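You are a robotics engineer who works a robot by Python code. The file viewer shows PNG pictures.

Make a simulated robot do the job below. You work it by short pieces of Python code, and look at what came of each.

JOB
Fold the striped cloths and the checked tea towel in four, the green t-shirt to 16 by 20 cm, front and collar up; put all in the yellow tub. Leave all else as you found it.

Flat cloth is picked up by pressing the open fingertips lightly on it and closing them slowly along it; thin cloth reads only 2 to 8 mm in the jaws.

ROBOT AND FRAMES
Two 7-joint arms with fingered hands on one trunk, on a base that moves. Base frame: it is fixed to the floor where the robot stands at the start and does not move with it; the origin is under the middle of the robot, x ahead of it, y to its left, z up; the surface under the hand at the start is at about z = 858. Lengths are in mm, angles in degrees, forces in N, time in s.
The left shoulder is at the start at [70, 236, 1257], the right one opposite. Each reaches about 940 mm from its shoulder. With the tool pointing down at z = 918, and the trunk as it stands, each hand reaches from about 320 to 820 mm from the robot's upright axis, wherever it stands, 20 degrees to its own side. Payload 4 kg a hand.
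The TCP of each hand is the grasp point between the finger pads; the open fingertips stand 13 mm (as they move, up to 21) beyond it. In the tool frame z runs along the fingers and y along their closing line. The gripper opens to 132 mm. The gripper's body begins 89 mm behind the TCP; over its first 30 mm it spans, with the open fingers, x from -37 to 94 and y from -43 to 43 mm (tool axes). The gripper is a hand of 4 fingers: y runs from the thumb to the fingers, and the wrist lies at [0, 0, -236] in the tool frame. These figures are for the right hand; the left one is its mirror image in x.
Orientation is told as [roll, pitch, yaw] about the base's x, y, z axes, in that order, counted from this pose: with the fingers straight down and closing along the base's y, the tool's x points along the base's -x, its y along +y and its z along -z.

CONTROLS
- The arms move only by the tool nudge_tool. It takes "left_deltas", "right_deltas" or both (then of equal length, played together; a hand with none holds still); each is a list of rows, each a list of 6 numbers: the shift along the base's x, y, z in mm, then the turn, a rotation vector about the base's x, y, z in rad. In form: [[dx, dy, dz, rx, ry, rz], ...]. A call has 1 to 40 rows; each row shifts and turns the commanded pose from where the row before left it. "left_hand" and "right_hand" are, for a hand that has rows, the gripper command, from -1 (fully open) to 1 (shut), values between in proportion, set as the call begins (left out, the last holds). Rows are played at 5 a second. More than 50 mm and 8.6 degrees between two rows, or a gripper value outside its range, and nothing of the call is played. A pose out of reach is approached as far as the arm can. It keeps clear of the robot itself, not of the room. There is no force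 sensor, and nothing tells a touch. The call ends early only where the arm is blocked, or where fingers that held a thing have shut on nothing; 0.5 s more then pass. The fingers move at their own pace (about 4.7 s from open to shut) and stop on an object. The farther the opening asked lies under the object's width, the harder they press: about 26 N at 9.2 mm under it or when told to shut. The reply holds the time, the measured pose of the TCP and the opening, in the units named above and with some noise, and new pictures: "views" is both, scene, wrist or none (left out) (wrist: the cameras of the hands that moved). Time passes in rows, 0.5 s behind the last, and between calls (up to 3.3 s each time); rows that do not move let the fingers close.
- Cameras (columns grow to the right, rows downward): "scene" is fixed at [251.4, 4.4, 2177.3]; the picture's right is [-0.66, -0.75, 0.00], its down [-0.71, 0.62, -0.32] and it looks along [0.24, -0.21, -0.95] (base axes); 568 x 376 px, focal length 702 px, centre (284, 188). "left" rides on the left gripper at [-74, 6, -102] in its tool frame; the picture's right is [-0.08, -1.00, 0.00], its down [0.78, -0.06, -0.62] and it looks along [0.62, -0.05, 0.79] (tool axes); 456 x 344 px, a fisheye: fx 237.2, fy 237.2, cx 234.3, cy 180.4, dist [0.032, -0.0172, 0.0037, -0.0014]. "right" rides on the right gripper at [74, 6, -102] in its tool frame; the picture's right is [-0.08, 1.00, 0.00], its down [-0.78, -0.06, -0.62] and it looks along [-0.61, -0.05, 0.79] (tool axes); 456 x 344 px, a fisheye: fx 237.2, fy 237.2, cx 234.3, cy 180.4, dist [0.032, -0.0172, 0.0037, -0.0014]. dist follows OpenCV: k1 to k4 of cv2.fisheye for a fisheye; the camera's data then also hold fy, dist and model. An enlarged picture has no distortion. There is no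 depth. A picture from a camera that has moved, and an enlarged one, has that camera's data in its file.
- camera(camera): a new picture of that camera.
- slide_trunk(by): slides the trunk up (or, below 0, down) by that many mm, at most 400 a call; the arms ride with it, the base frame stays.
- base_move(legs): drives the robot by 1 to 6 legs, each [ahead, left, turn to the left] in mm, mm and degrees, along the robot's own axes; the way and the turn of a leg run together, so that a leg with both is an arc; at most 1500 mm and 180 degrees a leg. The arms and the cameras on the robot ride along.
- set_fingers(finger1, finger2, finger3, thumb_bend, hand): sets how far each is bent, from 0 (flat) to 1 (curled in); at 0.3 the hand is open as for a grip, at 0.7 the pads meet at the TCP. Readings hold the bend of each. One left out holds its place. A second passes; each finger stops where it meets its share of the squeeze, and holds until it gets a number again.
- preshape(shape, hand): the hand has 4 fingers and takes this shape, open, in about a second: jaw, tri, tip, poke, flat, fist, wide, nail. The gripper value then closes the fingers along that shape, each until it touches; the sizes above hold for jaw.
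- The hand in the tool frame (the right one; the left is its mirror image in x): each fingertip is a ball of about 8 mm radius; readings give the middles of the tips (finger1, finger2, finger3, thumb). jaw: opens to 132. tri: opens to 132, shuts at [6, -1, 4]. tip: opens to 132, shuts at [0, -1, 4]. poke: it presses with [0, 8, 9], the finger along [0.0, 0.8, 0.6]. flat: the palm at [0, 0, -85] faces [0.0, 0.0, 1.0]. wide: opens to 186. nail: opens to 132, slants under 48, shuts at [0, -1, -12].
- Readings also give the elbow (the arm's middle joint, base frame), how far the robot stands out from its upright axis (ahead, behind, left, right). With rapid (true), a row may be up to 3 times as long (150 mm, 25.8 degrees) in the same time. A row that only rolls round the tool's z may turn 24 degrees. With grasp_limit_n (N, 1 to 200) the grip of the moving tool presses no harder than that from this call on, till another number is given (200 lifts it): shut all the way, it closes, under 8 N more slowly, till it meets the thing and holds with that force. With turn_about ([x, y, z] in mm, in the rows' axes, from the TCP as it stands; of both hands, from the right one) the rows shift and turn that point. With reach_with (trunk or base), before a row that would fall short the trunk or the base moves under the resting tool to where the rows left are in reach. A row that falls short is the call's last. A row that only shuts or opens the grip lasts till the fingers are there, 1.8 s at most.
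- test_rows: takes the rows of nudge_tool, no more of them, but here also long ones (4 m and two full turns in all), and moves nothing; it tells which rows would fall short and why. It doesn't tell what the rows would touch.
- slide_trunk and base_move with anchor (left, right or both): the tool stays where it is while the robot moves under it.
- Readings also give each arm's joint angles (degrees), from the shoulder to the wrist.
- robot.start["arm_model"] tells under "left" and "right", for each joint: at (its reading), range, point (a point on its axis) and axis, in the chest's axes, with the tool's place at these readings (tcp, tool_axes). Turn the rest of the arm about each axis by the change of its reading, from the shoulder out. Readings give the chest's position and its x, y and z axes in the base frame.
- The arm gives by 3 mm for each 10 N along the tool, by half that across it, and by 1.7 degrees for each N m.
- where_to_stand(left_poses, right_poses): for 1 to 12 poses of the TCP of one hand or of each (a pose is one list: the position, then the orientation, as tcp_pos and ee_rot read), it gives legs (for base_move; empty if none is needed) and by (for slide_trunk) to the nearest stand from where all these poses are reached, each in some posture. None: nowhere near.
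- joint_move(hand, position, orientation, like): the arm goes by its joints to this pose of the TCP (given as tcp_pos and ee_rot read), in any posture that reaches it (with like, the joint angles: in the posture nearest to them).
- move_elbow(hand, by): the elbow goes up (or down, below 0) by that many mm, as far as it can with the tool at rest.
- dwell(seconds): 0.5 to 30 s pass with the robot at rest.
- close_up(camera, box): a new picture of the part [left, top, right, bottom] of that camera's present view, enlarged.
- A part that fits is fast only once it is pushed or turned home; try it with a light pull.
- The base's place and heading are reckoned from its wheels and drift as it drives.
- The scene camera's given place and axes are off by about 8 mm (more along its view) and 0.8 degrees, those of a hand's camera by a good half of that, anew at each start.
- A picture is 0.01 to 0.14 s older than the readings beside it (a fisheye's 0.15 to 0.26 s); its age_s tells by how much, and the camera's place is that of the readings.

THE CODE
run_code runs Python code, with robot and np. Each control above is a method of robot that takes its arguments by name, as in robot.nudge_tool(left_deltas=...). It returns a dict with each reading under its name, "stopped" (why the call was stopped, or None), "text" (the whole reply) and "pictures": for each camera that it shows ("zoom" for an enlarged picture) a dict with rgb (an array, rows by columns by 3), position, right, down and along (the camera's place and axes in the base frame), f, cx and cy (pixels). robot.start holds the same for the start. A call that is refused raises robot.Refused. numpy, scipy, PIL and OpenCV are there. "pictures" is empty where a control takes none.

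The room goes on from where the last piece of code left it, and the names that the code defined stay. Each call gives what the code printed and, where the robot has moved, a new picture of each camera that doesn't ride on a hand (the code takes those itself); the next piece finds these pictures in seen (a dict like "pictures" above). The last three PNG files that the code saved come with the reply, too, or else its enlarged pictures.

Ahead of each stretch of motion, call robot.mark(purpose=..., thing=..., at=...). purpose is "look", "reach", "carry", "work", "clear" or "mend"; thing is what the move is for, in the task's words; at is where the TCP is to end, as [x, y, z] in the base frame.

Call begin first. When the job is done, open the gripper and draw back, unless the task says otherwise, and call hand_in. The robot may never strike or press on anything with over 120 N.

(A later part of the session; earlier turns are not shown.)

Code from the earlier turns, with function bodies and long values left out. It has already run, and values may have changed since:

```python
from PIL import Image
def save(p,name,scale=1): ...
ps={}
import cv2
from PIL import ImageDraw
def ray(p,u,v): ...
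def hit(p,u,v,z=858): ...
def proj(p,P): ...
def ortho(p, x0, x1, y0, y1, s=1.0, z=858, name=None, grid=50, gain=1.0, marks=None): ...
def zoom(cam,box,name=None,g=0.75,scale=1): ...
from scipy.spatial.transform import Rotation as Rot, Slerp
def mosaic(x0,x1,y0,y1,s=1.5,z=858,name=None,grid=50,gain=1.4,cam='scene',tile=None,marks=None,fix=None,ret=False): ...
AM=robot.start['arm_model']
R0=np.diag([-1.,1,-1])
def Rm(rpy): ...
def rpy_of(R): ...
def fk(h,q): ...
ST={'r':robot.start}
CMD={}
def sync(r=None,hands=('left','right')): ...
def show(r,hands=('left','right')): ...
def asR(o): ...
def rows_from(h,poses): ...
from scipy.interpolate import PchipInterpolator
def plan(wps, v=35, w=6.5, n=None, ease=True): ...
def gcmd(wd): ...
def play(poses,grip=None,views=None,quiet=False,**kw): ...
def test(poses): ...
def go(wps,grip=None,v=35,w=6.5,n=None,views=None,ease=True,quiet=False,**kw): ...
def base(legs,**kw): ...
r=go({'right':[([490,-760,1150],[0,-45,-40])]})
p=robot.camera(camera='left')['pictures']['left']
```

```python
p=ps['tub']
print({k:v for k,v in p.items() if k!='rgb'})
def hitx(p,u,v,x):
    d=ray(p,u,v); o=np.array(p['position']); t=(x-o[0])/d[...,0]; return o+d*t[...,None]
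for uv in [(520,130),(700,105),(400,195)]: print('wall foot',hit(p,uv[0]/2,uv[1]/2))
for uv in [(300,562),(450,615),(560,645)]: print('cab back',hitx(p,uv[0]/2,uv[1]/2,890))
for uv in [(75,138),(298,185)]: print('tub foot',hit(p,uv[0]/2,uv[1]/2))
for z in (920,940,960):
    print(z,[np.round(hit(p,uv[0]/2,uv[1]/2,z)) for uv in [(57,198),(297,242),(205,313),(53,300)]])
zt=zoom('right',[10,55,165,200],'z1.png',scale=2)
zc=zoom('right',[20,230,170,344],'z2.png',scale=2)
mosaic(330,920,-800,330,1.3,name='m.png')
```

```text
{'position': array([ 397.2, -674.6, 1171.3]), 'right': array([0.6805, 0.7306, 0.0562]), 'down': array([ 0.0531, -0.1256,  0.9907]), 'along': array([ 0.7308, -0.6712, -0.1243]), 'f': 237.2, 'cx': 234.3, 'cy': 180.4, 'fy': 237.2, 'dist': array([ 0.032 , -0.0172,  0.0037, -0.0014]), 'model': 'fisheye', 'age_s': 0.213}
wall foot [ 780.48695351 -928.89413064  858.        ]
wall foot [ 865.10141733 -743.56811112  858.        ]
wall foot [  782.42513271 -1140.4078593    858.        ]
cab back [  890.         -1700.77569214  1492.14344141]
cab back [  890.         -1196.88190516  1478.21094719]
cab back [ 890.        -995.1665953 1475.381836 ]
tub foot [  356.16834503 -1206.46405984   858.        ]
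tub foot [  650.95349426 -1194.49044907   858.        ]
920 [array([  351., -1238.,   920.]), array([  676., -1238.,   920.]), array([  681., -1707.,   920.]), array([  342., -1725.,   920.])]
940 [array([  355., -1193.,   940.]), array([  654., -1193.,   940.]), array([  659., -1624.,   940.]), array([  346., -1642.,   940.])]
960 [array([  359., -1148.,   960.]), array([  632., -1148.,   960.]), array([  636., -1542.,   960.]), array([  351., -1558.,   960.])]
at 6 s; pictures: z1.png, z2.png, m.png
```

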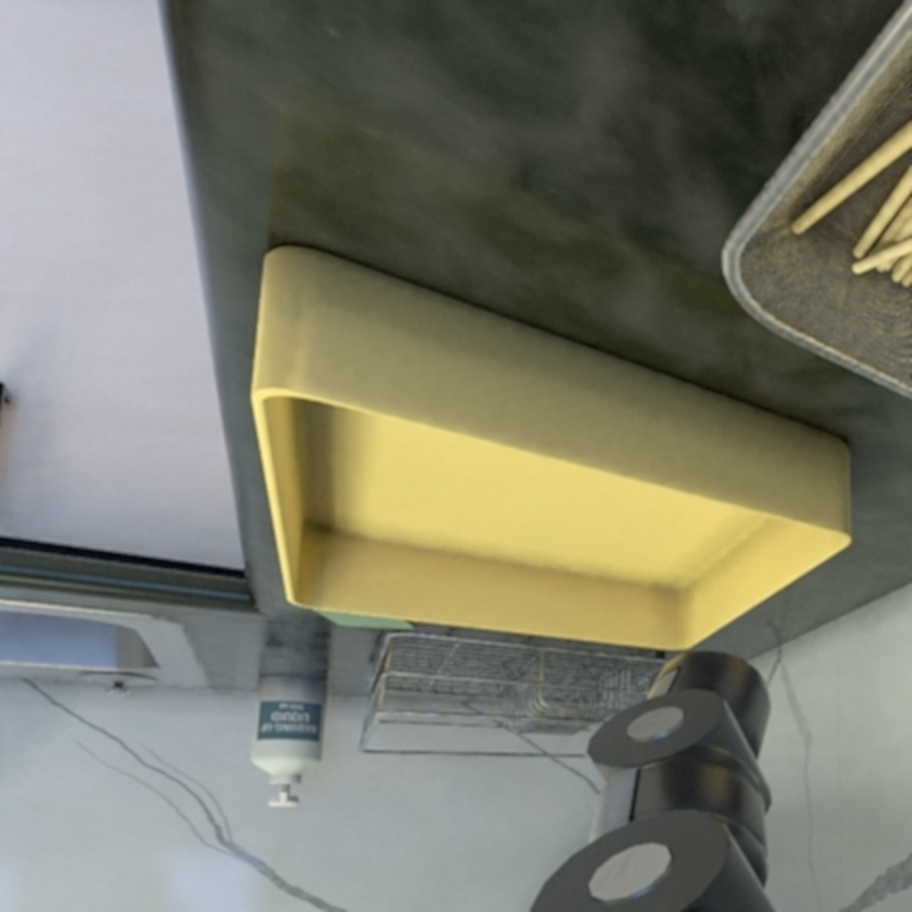

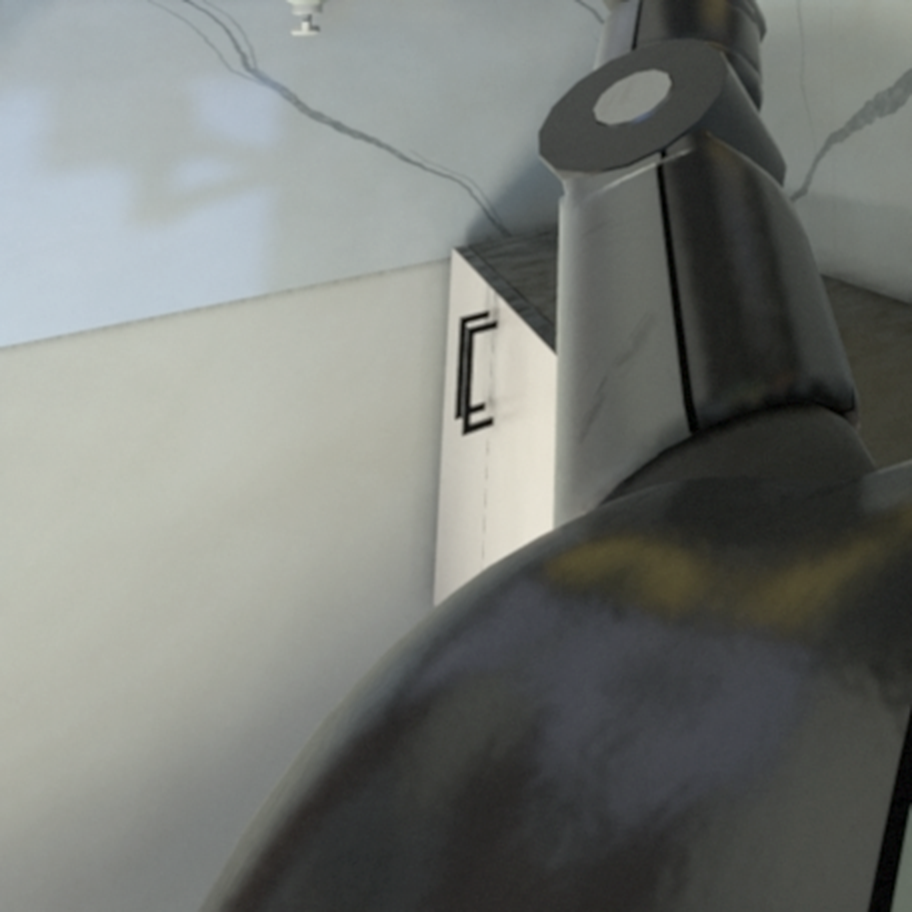

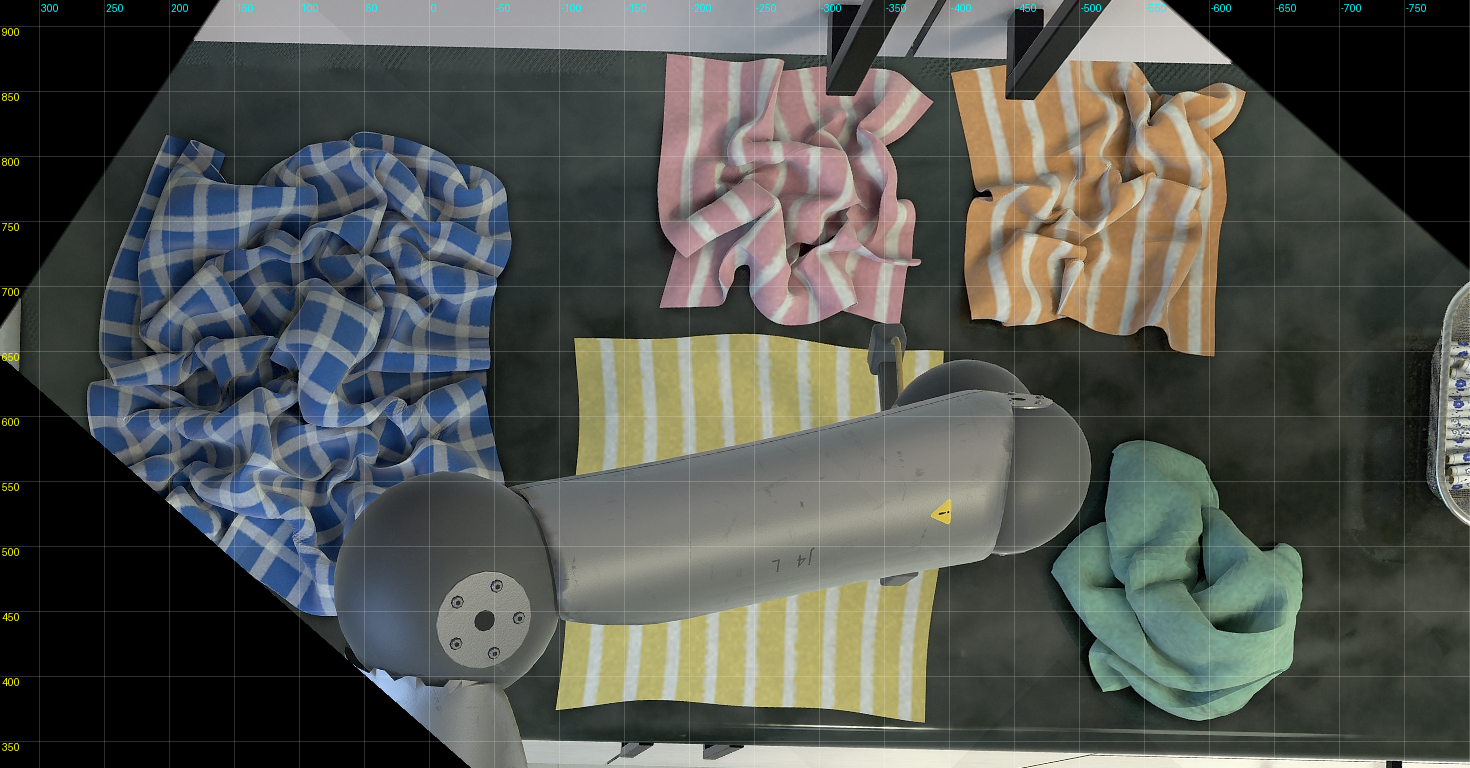

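```python
print('l2',hit(ps['l2'],219/2,294/2),hit(ps['l2'],593/2,326/2), 'towel corner',hit(ps['l2'],136/2,210/2))
print('l1',hit(ps['left'],546/2,311/2),hit(ps['left'],830/2,349/2),'towel corner',hit(ps['left'],473/2,211/2))
print('r1',[np.round(hit(ps['right'],u/2,v/2),1) for u,v in [(848,159),(549,127),(531,415),(338,419)]])
print('scene',[np.round(hit(ps['scene'],u/2,v/2),1) for u,v in [(564,667),(792,479),(604,263),(383,434),(756,147),(465,648)]])
print('side counter corner',hit(zt,258/2,608/2), hit(zt,5/2,580/2))
for yaw in (90,-90):
    print('yaw',yaw)
    for h,y in (('left',-135),('right',-370)):
        test(plan({h:[([600,y,960],[0,0,yaw]),([640,y,878],None)]},v=45,w=8))
```

```text
l2 [380.82530509 -91.64904634 858.        ] [ 370.71477717 -373.63517435  858.        ] towel corner [451.73358407 -33.55643581 858.        ]
l1 [381.09357495 -94.18348053 858.        ] [ 370.63540755 -371.58631594  858.        ] towel corner [451.52353407 -36.20347941 858.        ]
r1 [array([383.4, -92.7, 858. ]), array([ 373.8, -377.8,  858. ]), array([ 666.1, -392.9,  858. ]), array([ 656.8, -602.2,  858. ])]
scene [array([373.3, -97.4, 858. ]), array([ 363. , -381.6,  858. ]), array([ 652.3, -395.4,  858. ]), array([ 659.2, -112.1,  858. ]), array([ 645.8, -603.2,  858. ]), array([447.2, -39.5, 858. ])]
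side counter corner [  305.79093822 -2014.82534444   858.        ] [  136.59877063 -2016.75138819   858.        ]
yaw 90
every row is in reach
right hand would fall short: row 15, 16, 17, 18, 19, 20, 21 (row 15: joint 1, 2 at its end (1 is at the shoulder); short by 11.0 mm and 3.0 degrees; another posture of the arm reaches the last pose; with reach_with the robot looks for a place from which the rows are in reach)
yaw -90
left hand would fall short: row 11, 12, 13, 14, 15 (row 11: joint 3, 7 at its end (1 is at the shoulder); short by 8.0 mm and 3.0 degrees; another posture of the arm reaches the last pose; with reach_with the robot looks for a place from which the rows are in reach)
right hand would fall short: row 7, 8, 9, 10, 11, 15, 16, 17, 18 (row 7: joint 2, 5 at its end (1 is at the shoulder); short by 27.0 mm and 3.0 degrees; another posture of the arm reaches the last pose; with reach_with the robot looks for a place from which the rows are in reach)
at 6 s; pictures: scene
```

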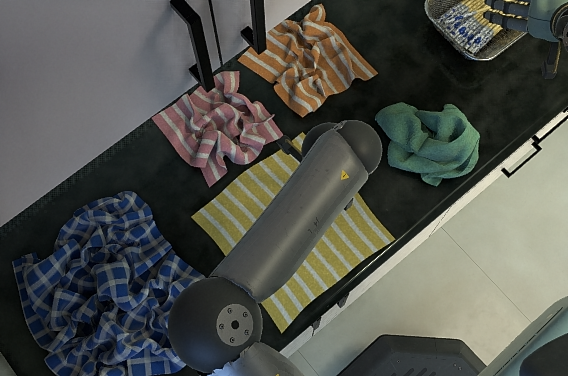

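```python
from scipy.optimize import least_squares
LIM=np.array(AM['left']['range'])
def ik(h,p,R,q0,chest=None,wq=0.02,mid=0.0):
    chest=np.array(ST['r']['chest position'] if chest is None else chest,float)
    q0=np.clip(np.array(q0,float),LIM[:,0]+.5,LIM[:,1]-.5)
    c=LIM.mean(1); hw=(LIM[:,1]-LIM[:,0])/2
    def f(q):
        t,Q,_,_=fk(h,q)
        return np.r_[t+chest-p,300*Rot.from_matrix(Q@R.T).as_rotvec(),wq*(q-q0),mid*((q-c)/hw)**3]
    s=least_squares(f,q0,bounds=(LIM[:,0],LIM[:,1]),max_nfev=60)
    return s.x,np.linalg.norm(s.fun[:6]),fk(h,s.x)[2][3]+chest
for dz in (0,100,180):
    ch=[3.8,-243,1256+dz]; print('trunk',dz)
    for p,o in [([645,-370,878],[0,0,90]),([520,-370,1000],[0,-15,90]),([400,-370,885],[0,-30,90]),([400,-370,878],[0,0,90]),([720,-370,878],[0,0,90]),([450,-370,1200],[0,0,90]),([450,-300,878],[0,0,0]),([645,-370,878],[0,0,-90])]:
        R=Rot.from_euler('y',o[1],degrees=True).as_matrix()@Rm([0,0,o[2]])
        q,e,el=ik('right',np.array(p),R,[60,30,-50,80,-30,-40,0],ch,wq=0.001,mid=3)
        print('  ',p,o,np.round(q),round(e,1),np.round(el))
```

```text
trunk 0
   [645, -370, 878] [0, 0, 90] [  97.   11. -122.   62.  -66.   20.  -37.] 0.0 [ 415. -518. 1285.]
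   [520, -370, 1000] [0, -15, 90] [ 120.   29. -119.  117.  -65.    2.   -4.] 0.0 [ 352. -620. 1404.]
   [400, -370, 885] [0, -30, 90] [ 108.   11. -133.  141.  -67.  -42.   36.] 0.1 [ 405. -520. 1344.]
   [400, -370, 878] [0, 0, 90] [ 104.   29. -120.  124.  -64.   -2.    1.] 0.0 [ 381. -622. 1318.]
   [720, -370, 878] [0, 0, 90] [  91.   -8. -147.   24.  -58.   50.  -43.] 2.4 [ 412. -413. 1235.]
   [450, -370, 1200] [0, 0, 90] [ 150.   25. -122.  110.  -69.   49.  -11.] 0.0 [ 248. -598. 1531.]
   [450, -300, 878] [0, 0, 0] [ 103.   16. -119.  109.  -62.    4.   90.] 0.0 [ 405. -548. 1320.]
   [645, -370, 878] [0, 0, -90] [  39.   -4.  -16.   73.   20. -113.   -3.] 0.0 [ 313. -446. 1009.]
trunk 100
   [645, -370, 878] [0, 0, 90] [  82.    8. -114.   48.  -66.   11.  -46.] 0.0 [ 413. -497. 1298.]
   [520, -370, 1000] [0, -15, 90] [ 104.   29. -118.  113.  -64.  -12.   -8.] 0.0 [ 381. -620. 1419.]
   [400, -370, 885] [0, -30, 90] [  2.  37. -43. 129. -40. -83. -87.] 0.0 [ 107. -667. 1067.]
   [400, -370, 878] [0, 0, 90] [  86.   29. -118.  113.  -63.  -15.   -8.] 0.0 [ 385. -621. 1319.]
   [720, -370, 878] [0, 0, 90] [  80.   -8. -147.   19.  -50.   44.  -39.] 16.3 [ 402. -412. 1271.]
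   [450, -370, 1200] [0, 0, 90] [ 137.   28. -120.  118.  -66.   33.   -4.] 0.0 [ 300. -616. 1579.]
   [450, -300, 878] [0, 0, 0] [  86.   16. -117.   99.  -63.   -7.   82.] 0.0 [ 410. -546. 1323.]
   [645, -370, 878] [0, 0, -90] [ 37.  -6.   0.  59. -37. -98.  40.] 0.0 [ 304. -439. 1101.]
trunk 180
   [645, -370, 878] [0, 0, 90] [  72.   -1. -122.   27.  -59.   18.  -52.] 0.2 [ 396. -442. 1318.]
   [520, -370, 1000] [0, -15, 90] [  89.   30. -113.  106.  -63.  -22.  -16.] 0.0 [ 386. -623. 1418.]
   [400, -370, 885] [0, -30, 90] [ 29.  45. -86. 117.  -6. -72. -86.] 0.0 [ 203. -701. 1206.]
   [400, -370, 878] [0, 0, 90] [  70.   29. -111.  102.  -62.  -23.  -20.] 0.0 [ 364. -621. 1318.]
   [720, -370, 878] [0, 0, 90] [  72.   -7. -147.   16.  -42.   39.  -37.] 36.4 [ 387. -414. 1305.]
   [450, -370, 1200] [0, 0, 90] [ 125.   29. -120.  120.  -65.   21.   -3.] 0.0 [ 338. -619. 1609.]
   [450, -300, 878] [0, 0, 0] [  72.   16. -111.   87.  -63.  -16.   71.] 0.0 [ 392. -544. 1321.]
   [645, -370, 878] [0, 0, -90] [ 45.   0. -16.  36. -49. -75.  59.] 0.0 [ 337. -471. 1213.]
at 6 s; pictures: none, as the robot has not moved
```

```python
robot.mark(purpose='reach',thing='yellow striped cloth',at=[640,-135,925])
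r=go({'left':[([580,-170,990],[0,0,55]),([638,-135,925],[0,0,90])]},grip={'left':30},w=8)
robot.mark(purpose='reach',thing='yellow striped cloth',at=[632,-365,925])
q,e,el=ik('right',np.array([600,-380,990]),Rm([0,0,90]),[105,15,-120,80,-65,20,-30],wq=0.001,mid=3); print(q,e,el)
try:
    r=robot.joint_move(hand='right',position=[600,-380,990],orientation=[0,0,90],like=[float(x) for x in q])
    CMD['right']=[np.array([600,-380,990.]),Rm([0,0,90])]; show(r)
    if not r['stopped']:
        r=go({'right':[([632,-365,925],[0,0,90])]},grip={'right':30},v=15)
except robot.Refused as ex: print('refused',ex)
```

```text
t 8.9 stopped: None base [-1.0, -241.3, 0.2] chest z 1255.4
  left [637.4, -134.3, 924.6] [0.0, 0.1, 89.9] w 31.1 err [-0.6  0.7 -0.4] elb [ 412.   39. 1308.] q [ 101.   12. -116.   67.  -72.   19.  -35.]
[ 115.19983641   17.81074732 -125.3169103    83.46593857  -65.64593014
   26.95230501  -26.05582512] 0.023068929894488353 [ 383.71759013 -558.39555293 1385.04018975]
t 14.3 stopped: None base [-1.0, -241.3, 0.2] chest z 1256.6
  left [638.2, -133.7, 924.7] [-0.1, 0.2, 89.8] w 31.1 err [ 0.2  1.3 -0.3] elb [ 412.   39. 1309.] q [ 101.   12. -116.   67.  -72.   19.  -35.]
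  right [599.6, -379.1, 989.8] [0.2, 0.1, 89.9] w 132.1 err [-0.4  0.9 -0.2] elb [ 384. -564. 1381.] q [ 114.   19. -122.   84.  -68.   25.  -26.]
t 16.2 stopped: None base [-1.0, -241.3, 0.2] chest z 1256.6
  right [632.4, -364.8, 924.8] [0.4, 0.0, 89.9] w 47.0 err [ 0.4  0.2 -0.2] elb [ 406. -528. 1334.] q [ 106.   12. -125.   72.  -64.   24.  -30.]
at 16 s; pictures: scene
```

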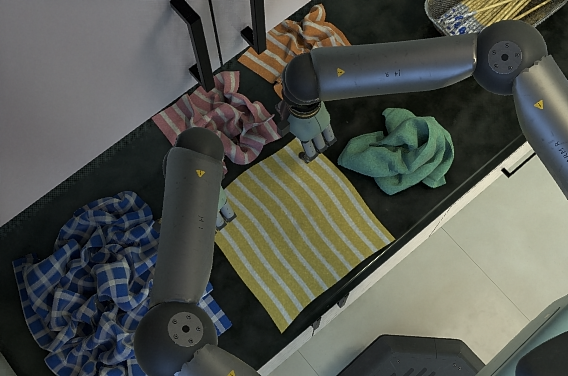

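```python
def cams(names=('left','right'),scale=2,g=0.8):
    out={}
    for c in names:
        p=robot.camera(camera=c)['pictures'][c]; out[c]=p
    ims=[Image.fromarray((255*(out[c]['rgb']/255.)**g).astype(np.uint8)).resize((int(out[c]['rgb'].shape[1]*scale),int(out[c]['rgb'].shape[0]*scale)),Image.LANCZOS) for c in names]
    W=sum(i.width for i in ims); I=Image.new('RGB',(W,max(i.height for i in ims))); x=0
    for i in ims: I.paste(i,(x,0)); x+=i.width
    I.save('c.png'); return out
c=cams()
ortho(c['left'],520,760,-300,-20,2.5,name='o1.png',grid=20,gain=1.3)
ortho(c['right'],520,760,-480,-200,2.5,name='o2.png',grid=20,gain=1.3)
r=robot.camera(camera='left'); print(r['text'])
```

```text
taken
at 16 s; pictures: c.png, o1.png, o2.png
```

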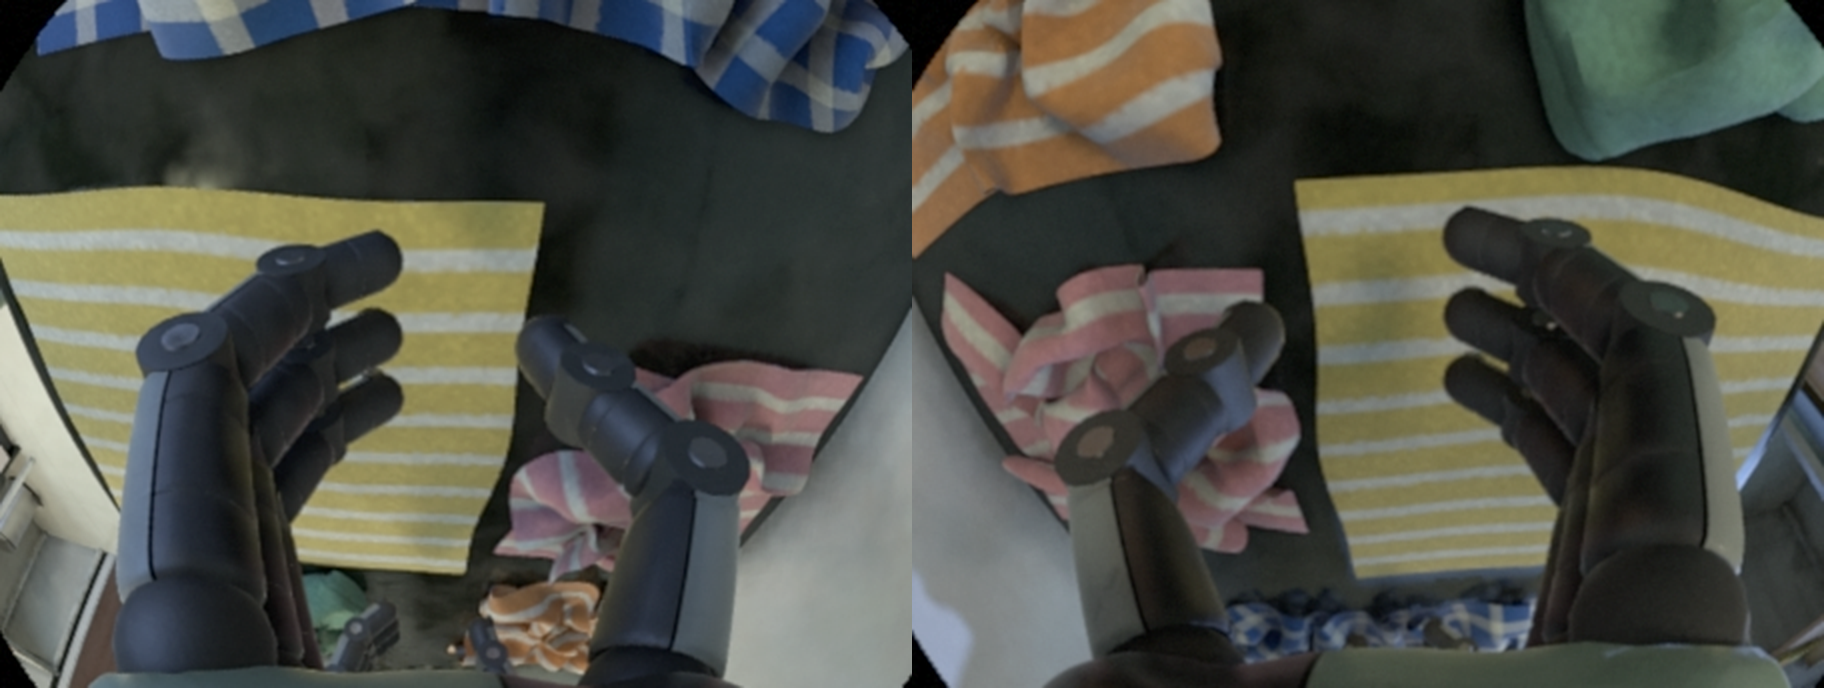

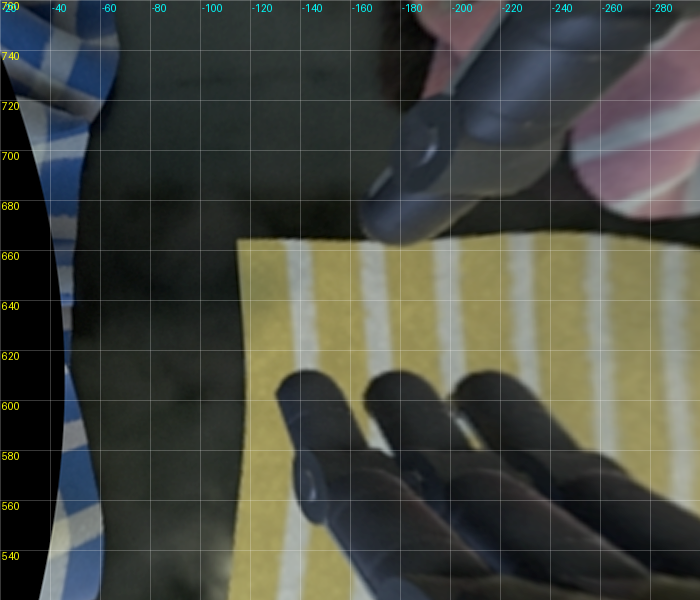

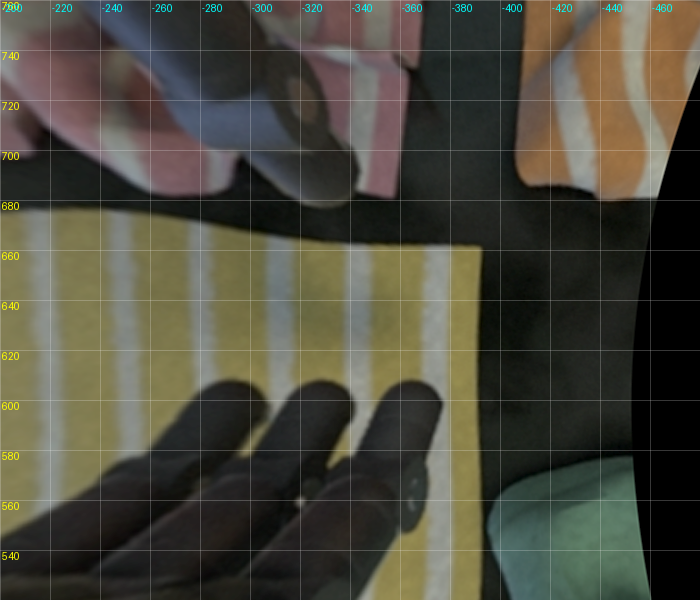

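```python
r=go({'left':[([635,-141,879],None)],'right':[([632,-366,879],None)]},v=12)
print(r['left_fingertips'],r['right_fingertips'])
def zerr(r,h): return r[h+'_tcp_pos'][2]-CMD[h][0][2]
for i in range(4):
    need={h:zerr(ST['r'],h)<1.3 for h in ('left','right')}
    if not any(need.values()): break
    r=go({h:[(CMD[h][0]+[0,0,-2.0*need[h]],None)] for h in need},n=1)
    print(r['left_bend'],r['right_bend'])
print(CMD['left'][0],CMD['right'][0])
c=cams()
```

```text
t 18.7 stopped: None base [-1.0, -241.3, 0.2] chest z 1256.6
  left [634.0, -139.7, 879.9] [-0.1, 0.2, 89.8] w 31.1 err [-1.   1.3  0.9] elb [ 416.   34. 1282.] q [  97.   11. -117.   66.  -69.   16.  -34.]
  right [632.0, -365.7, 879.4] [0.3, 0.0, 89.9] w 29.0 err [0.  0.3 0.4] elb [ 412. -524. 1305.] q [ 101.   12. -126.   70.  -61.   22.  -30.]
[[-22.4, 23.4, 5.0], [-0.3, 23.3, 5.2], [23.2, 22.8, 4.4], [0.4, -24.7, 4.8]] [[22.5, 23.4, 5.3], [0.5, 22.8, 5.0], [-22.7, 23.1, 4.7], [0.2, -24.5, 3.8]]
t 19.2 stopped: None base [-1.0, -241.3, 0.2] chest z 1256.6
  left [633.7, -139.7, 878.1] [-0.1, 0.2, 89.8] w 31.1 err [-1.3  1.3  1.1] elb [ 416.   33. 1281.] q [  96.   11. -117.   66.  -69.   16.  -34.]
  right [631.8, -365.6, 879.2] [0.3, 0.0, 89.9] w 29.2 err [-0.2  0.4  2.2] elb [ 412. -524. 1305.] q [ 101.   12. -126.   70.  -61.   22.  -30.]
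[0.61, 0.61, 0.61, 0.61] [0.61, 0.61, 0.61, 0.61]
t 19.7 stopped: None base [-1.0, -241.3, 0.2] chest z 1256.6
  left [633.6, -139.9, 876.2] [-0.1, 0.2, 89.8] w 31.1 err [-1.4  1.1  1.2] elb [ 416.   33. 1280.] q [  96.   11. -117.   65.  -68.   16.  -34.]
  right [631.9, -365.6, 879.1] [0.4, 0.0, 89.9] w 29.4 err [-0.1  0.4  2.1] elb [ 412. -524. 1305.] q [ 101.   12. -126.   70.  -61.   22.  -30.]
[0.61, 0.61, 0.61, 0.61] [0.61, 0.61, 0.61, 0.61]
t 20.4 stopped: None base [-1.0, -241.3, 0.2] chest z 1256.6
  left [633.8, -139.4, 874.2] [-0.1, 0.2, 89.8] w 31.1 err [-1.2  1.6  1.2] elb [ 416.   33. 1278.] q [  96.   11. -117.   65.  -68.   16.  -34.]
  right [631.8, -365.6, 879.1] [0.4, 0.0, 89.9] w 29.6 err [-0.2  0.4  2.1] elb [ 412. -524. 1305.] q [ 101.   12. -126.   70.  -61.   22.  -30.]
[0.61, 0.61, 0.61, 0.61] [0.61, 0.61, 0.61, 0.61]
t 21.0 stopped: None base [-1.0, -241.3, 0.2] chest z 1256.6
  left [633.5, -139.8, 872.2] [-0.1, 0.2, 89.8] w 31.1 err [-1.5  1.2  1.2] elb [ 416.   33. 1277.] q [  96.   11. -117.   65.  -68.   16.  -34.]
  right [631.8, -365.6, 879.1] [0.4, 0.0, 89.9] w 30.2 err [-0.2  0.4  2.1] elb [ 412. -524. 1305.] q [ 101.   12. -126.   70.  -61.   22.  -30.]
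[0.61, 0.61, 0.61, 0.61] [0.61, 0.61, 0.61, 0.61]
[ 635. -141.  871.] [ 632. -366.  877.]
at 21 s; pictures: scene, c.png
```

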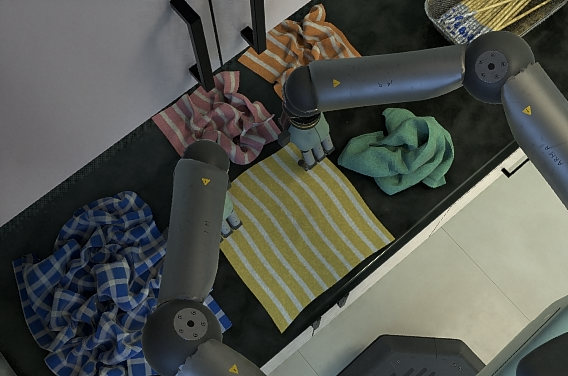

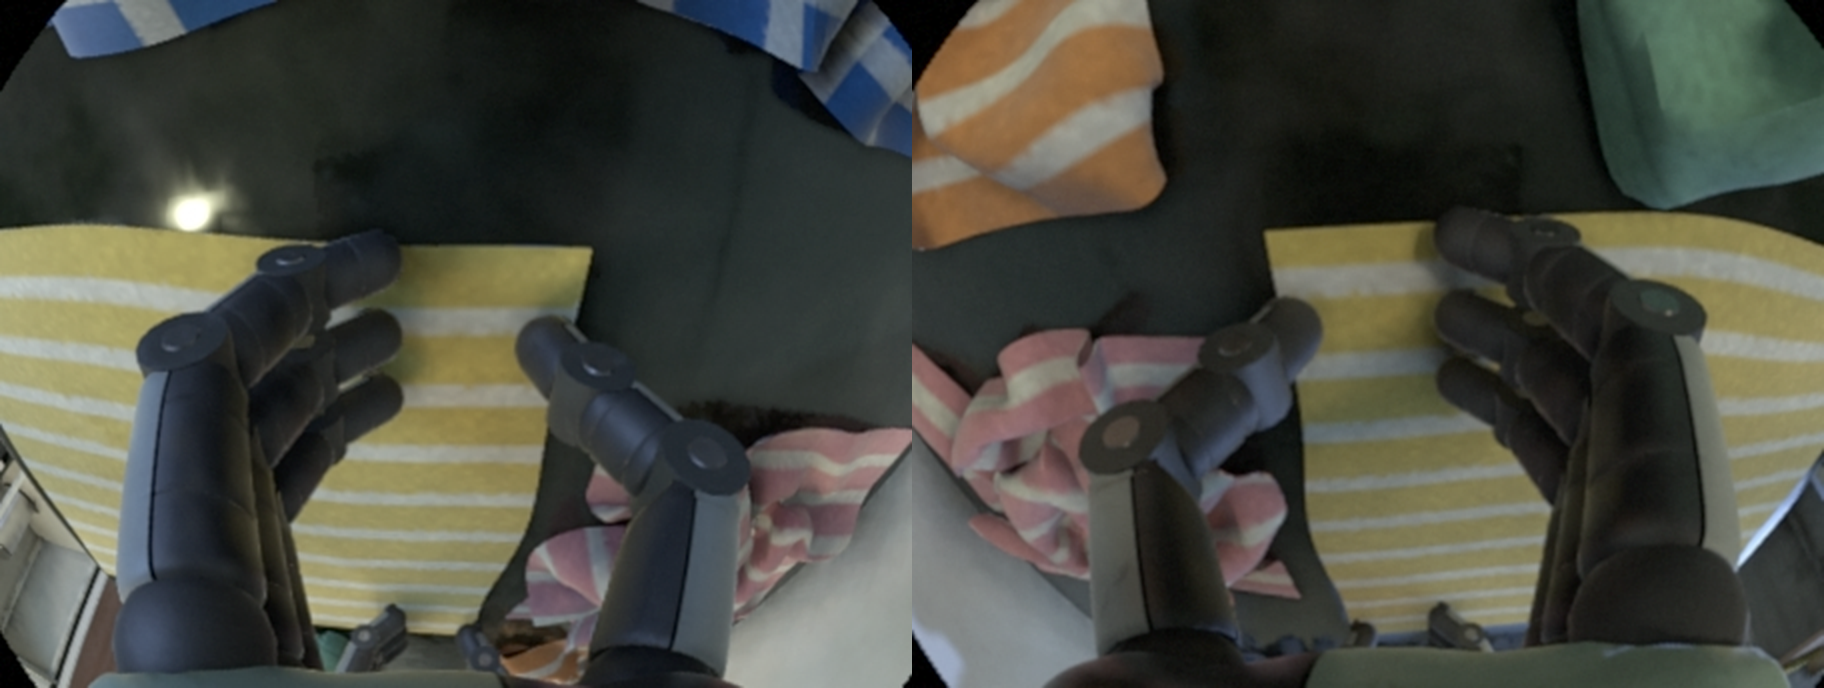

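```python
for i in range(4):
    if zerr(ST['r'],'left')>2.3: break
    r=go({'left':[(CMD['left'][0]+[0,0,-2.0],None)]},n=1)
print(CMD['left'][0],CMD['right'][0], r['left_fingertips'])
zl=zoom('left',[130,80,330,240],'z1.png',scale=1.6); zr=zoom('right',[130,80,330,240],'z2.png',scale=1.6)
```

```text
t 21.4 stopped: None base [-1.0, -241.3, 0.2] chest z 1256.5
  left [633.6, -139.9, 871.8] [-0.2, 0.2, 89.8] w 31.3 err [-1.4  1.1  2.8] elb [ 416.   33. 1277.] q [  96.   11. -117.   65.  -68.   16.  -34.]
[ 635. -141.  869.] [ 632. -366.  877.] [[-22.4, 23.4, 5.0], [-0.3, 23.3, 5.2], [23.2, 22.8, 4.4], [0.4, -24.7, 4.8]]
at 21 s; pictures: scene, z1.png, z2.png
```

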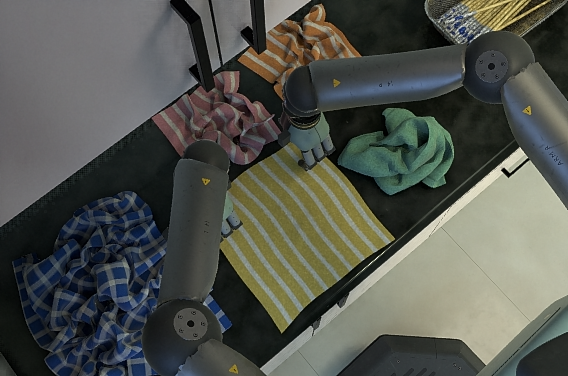

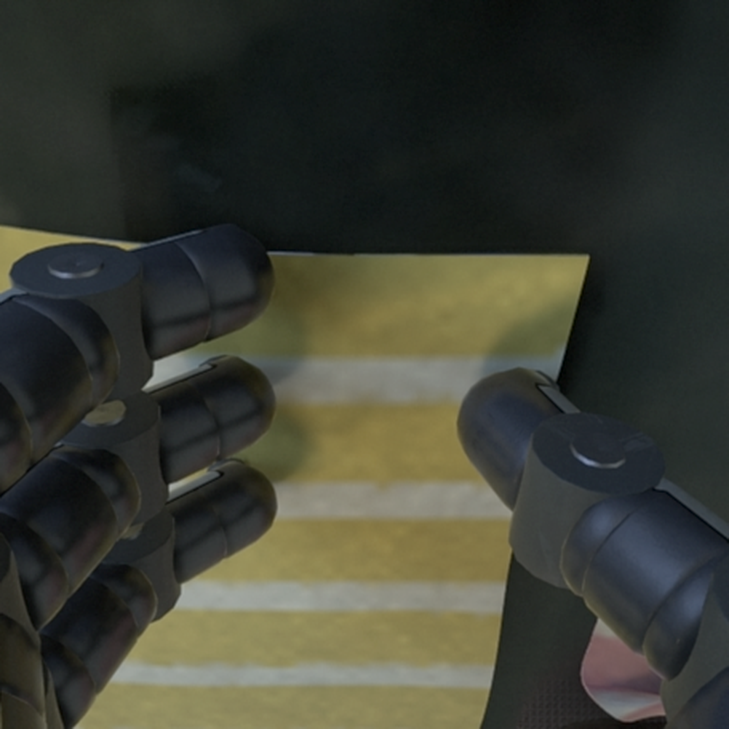

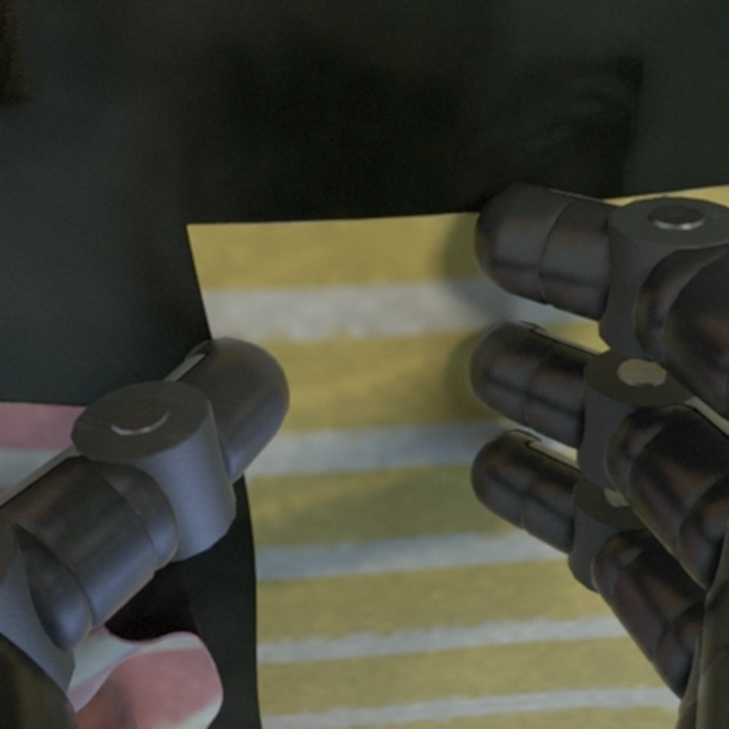

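```python
def RY(a): return Rot.from_euler('y',a,degrees=True).as_matrix()
def RX(a): return Rot.from_euler('x',a,degrees=True).as_matrix()
def RZ(a): return Rot.from_euler('z',a,degrees=True).as_matrix()
B=('left','right')
robot.mark(purpose='work',thing='yellow striped cloth',at=[622,-141,869])
poses={}
for h in B:
    p0,Q=CMD[h]; Q1=RY(1.2)@Q
    poses[h]=[(p0+[dx,0,-0.5],Q1) for dx in (-2,-5,-8,-11,-12,-12,-12)]
r=play(poses,grip={'left':0,'right':0})
print(r['left_fingertips'],r['right_fingertips'])
r=go({h:[(CMD[h][0]+[-5,0,30],None)] for h in B},v=12)
c=cams()
zl=zoom('left',[130,80,330,240],'z1.png',scale=1.6); zr=zoom('right',[130,80,330,240],'z2.png',scale=1.6)
```

```text
t 23.3 stopped: None base [-1.1, -241.3, 0.2] chest z 1256.4
  left [621.8, -140.6, 873.2] [0.8, 0.0, 89.8] w 0.0 err [-1.2  0.4  4.7] elb [ 416.   35. 1282.] q [  97.   12. -118.   68.  -68.   16.  -32.]
  right [620.7, -365.6, 879.8] [0.9, 0.0, 89.8] w 0.0 err [0.7 0.4 3.3] elb [ 411. -530. 1307.] q [ 101.   13. -126.   72.  -62.   21.  -29.]
[[-23.4, 4.1, 6.0], [0.2, 5.9, 5.7], [22.8, 3.9, 5.7], [0.1, -9.4, 3.8]] [[23.0, 1.0, 4.1], [0.3, 6.7, 5.9], [-23.1, 0.6, 5.1], [-0.2, -11.8, 3.9]]
t 24.9 stopped: None base [-1.0, -241.3, 0.2] chest z 1256.3
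  left [616.8, -139.4, 899.6] [0.9, -0.1, 89.8] w 0.0 err [-1.2  1.6  1.1] elb [ 413.   44. 1299.] q [  99.   13. -116.   71.  -70.   17.  -31.]
  right [614.8, -366.1, 906.7] [1.1, 0.1, 89.9] w 0.0 err [-0.2 -0.1  0.2] elb [ 406. -538. 1325.] q [ 104.   14. -124.   76.  -64.   22.  -28.]
at 25 s; pictures: scene, c.png, z1.png, z2.png
```

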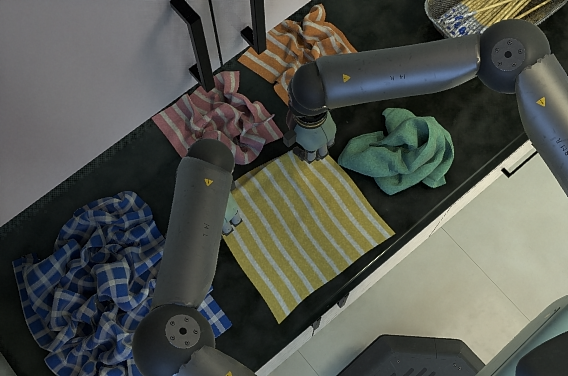

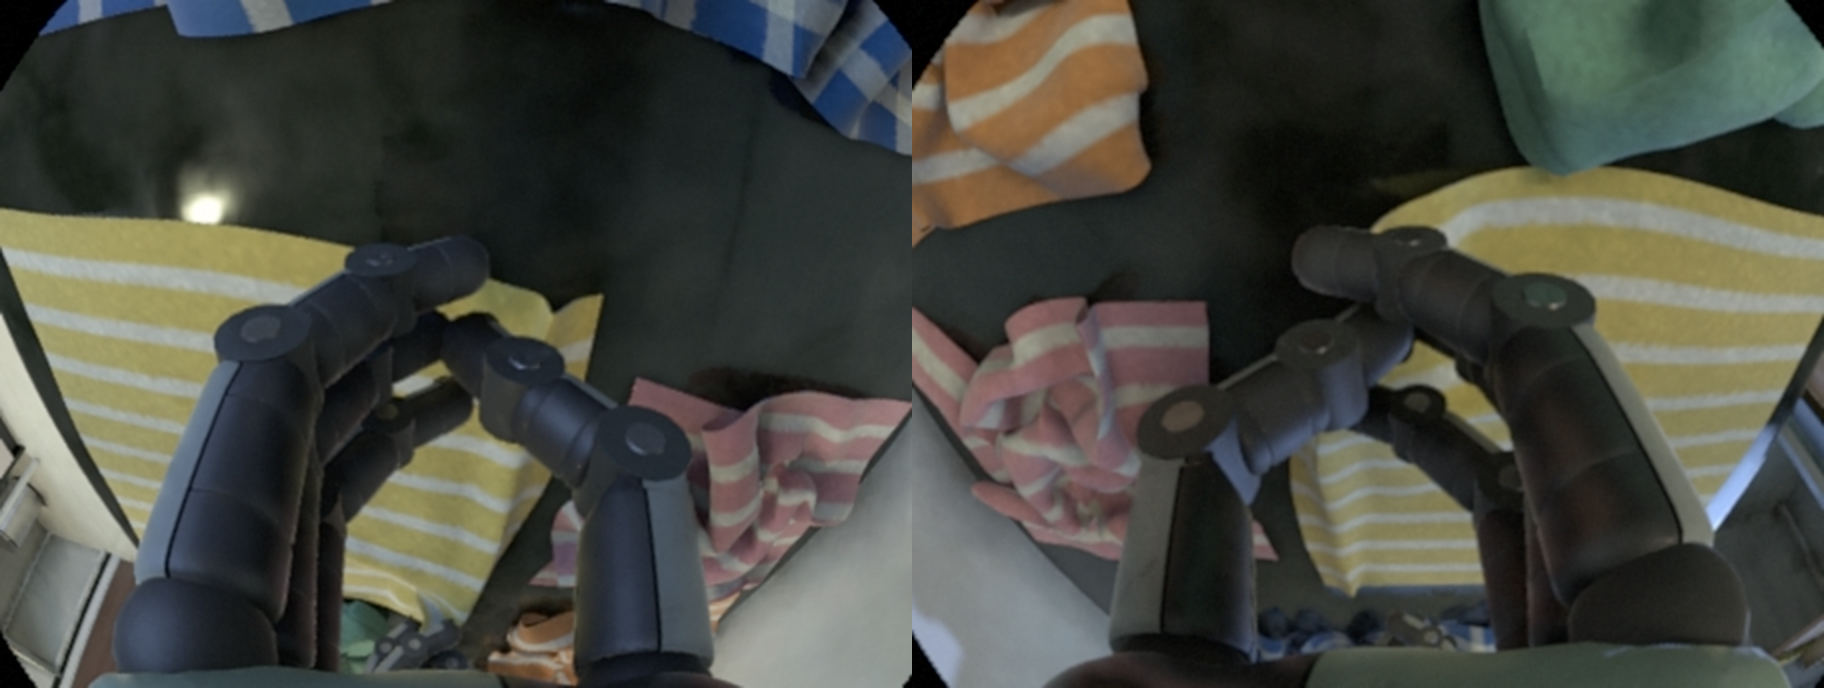

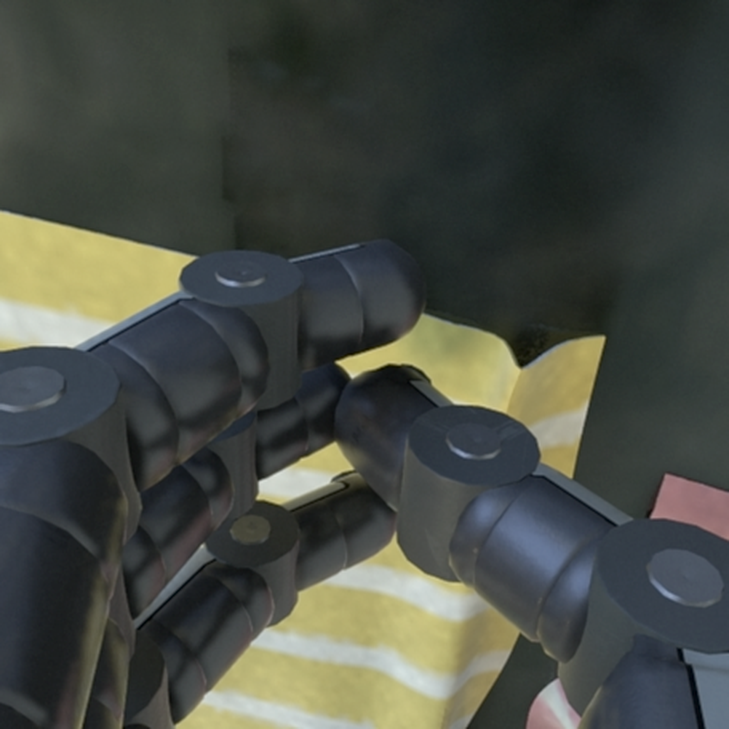

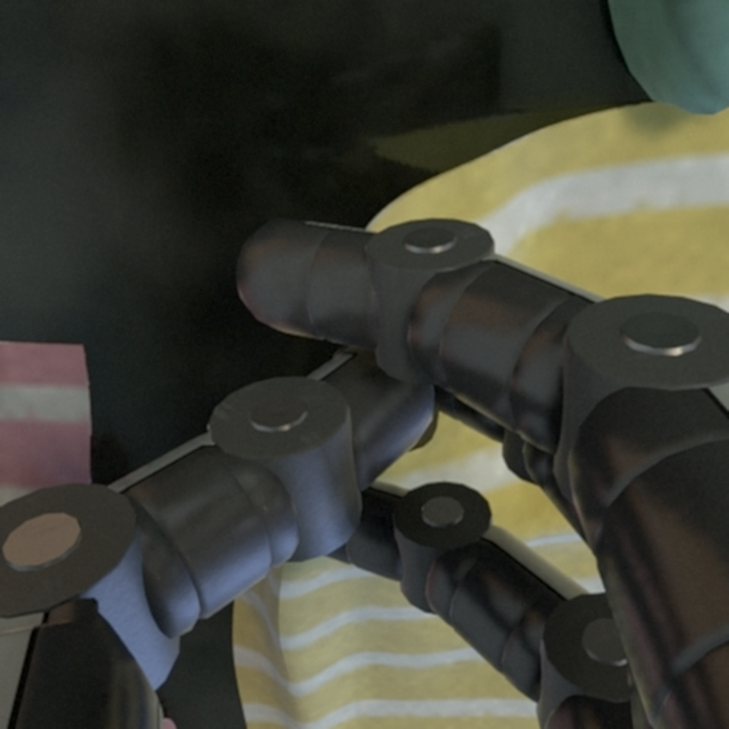

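```python
zl=zoom('left',[150,260,270,344],'z1.png',scale=1.8); zr=zoom('right',[180,260,300,344],'z2.png',scale=1.8)
zs=zoom('scene',[200,110,380,250],'z3.png',scale=2)
```

```text
at 25 s; pictures: z1.png, z2.png, z3.png
```

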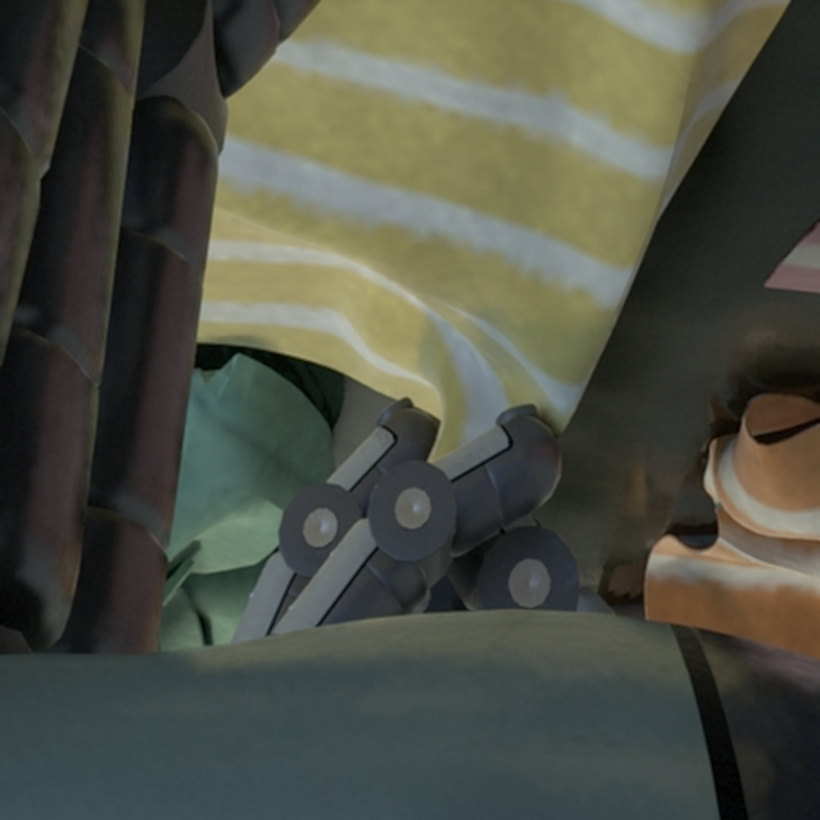

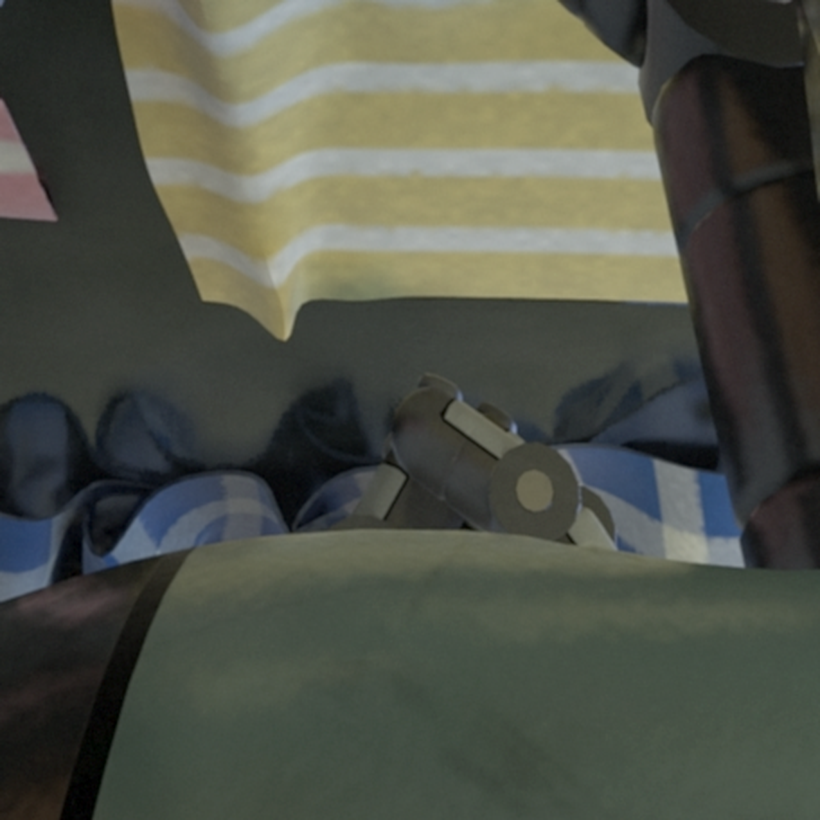

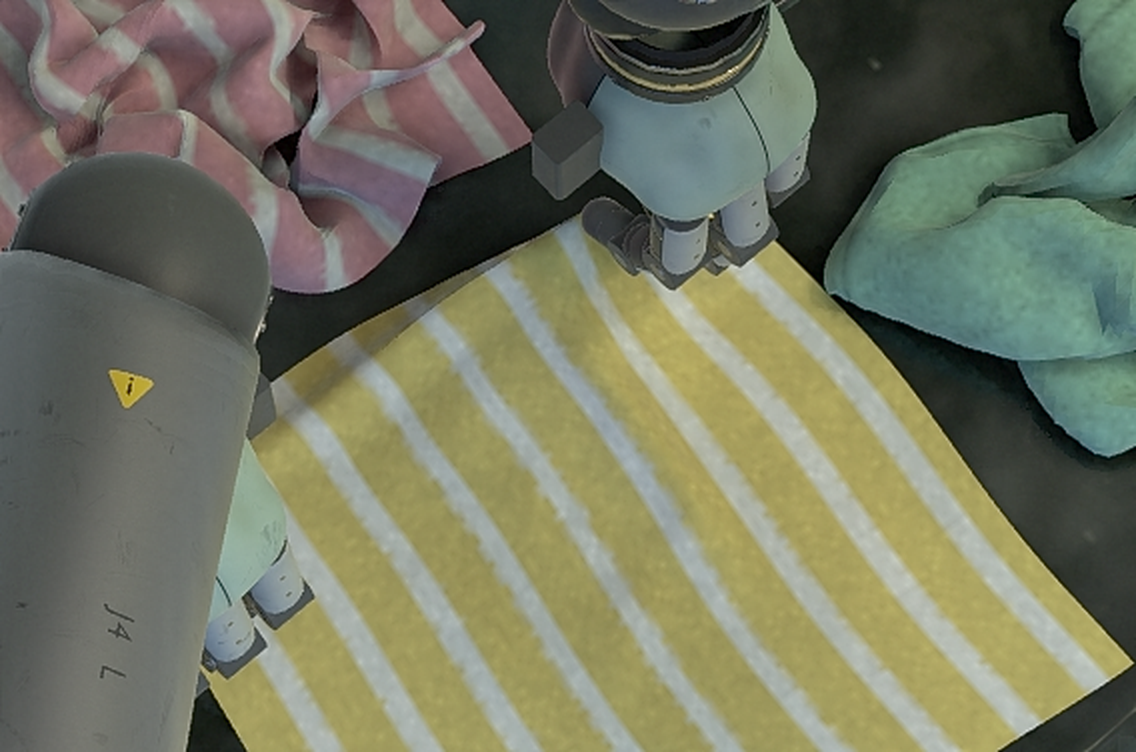

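```python
p=c['left']
print(hit(p,602/2,294/2,859),hit(p,552/2,312/2,859),hit(p,575/2,400/2,859))
cor=hit(p,602/2,294/2,859)
robot.mark(purpose='mend',thing='yellow striped cloth',at=[cor[0]-37,cor[1]-27,869])
Q=RY(1.0)@Rm([0,0,90])
tgt=np.array([cor[0]-5-32,cor[1]-27,869])
r=go({'left':[(tgt+[0,0,26],Q),(tgt,Q)]},grip={'left':44},v=6)
print(r['left_fingertips'])
def pz(h,box=[130,80,330,240]): return Image.fromarray((255*(zoom(h,box)['rgb']/255.)**.75).astype(np.uint8))
ims=[pz('left')]
for wd in (32,20):
    r=go({'left':[(CMD['left'][0]+[-3,0,0],None)]},grip={'left':wd},n=1)
    print(r['left_fingertips']); ims.append(pz('left'))
def strip(ims,name,scale=1.2):
    ims=[i.resize((int(i.width*scale),int(i.height*scale)),Image.LANCZOS) for i in ims]
    I=Image.new('RGB',(sum(i.width for i in ims),max(i.height for i in ims))); x=0
    for i in ims: I.paste(i,(x,0)); x+=i.width
    I.save(name)
strip(ims,'s.png')
zr=zoom('right',[180,260,300,344],'z2.png',scale=1.8)
```

```text
[ 662.93760639 -142.05484928  859.        ] [ 646.46809619 -151.17655148  859.        ] [ 663.69663089 -192.12449939  859.        ]
t 27.9 stopped: None base [-1.0, -241.3, 0.2] chest z 1256.5
  left [624.8, -167.6, 871.9] [0.8, -0.1, 89.9] w 43.9 err [-1.1  1.5  2.9] elb [ 418.   11. 1277.] q [  96.    8. -117.   64.  -69.   17.  -32.]
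[[-22.7, 30.4, 4.4], [0.1, 30.3, 4.2], [23.9, 29.2, 4.8], [-0.4, -31.6, 3.6]]
t 28.6 stopped: None base [-1.0, -241.3, 0.2] chest z 1256.4
  left [622.3, -168.2, 872.2] [0.7, -0.1, 89.8] w 34.9 err [-0.6  0.9  3.2] elb [ 418.   13. 1278.] q [  96.    8. -117.   65.  -69.   16.  -31.]
[[-22.4, 24.9, 5.2], [-0.2, 25.1, 5.1], [23.3, 24.7, 4.9], [-0.1, -27.0, 3.2]]
t 29.7 stopped: None base [-1.0, -241.3, 0.2] chest z 1256.3
  left [618.7, -168.3, 870.6] [0.9, -0.1, 89.8] w 17.4 err [-1.2  0.8  1.6] elb [ 418.   15. 1277.] q [  96.    8. -117.   66.  -69.   16.  -31.]
[[-22.4, 12.3, 3.3], [0.2, 13.1, 4.2], [23.6, 12.4, 4.2], [0.7, -12.7, 0.8]]
at 30 s; pictures: scene, s.png, z2.png
```

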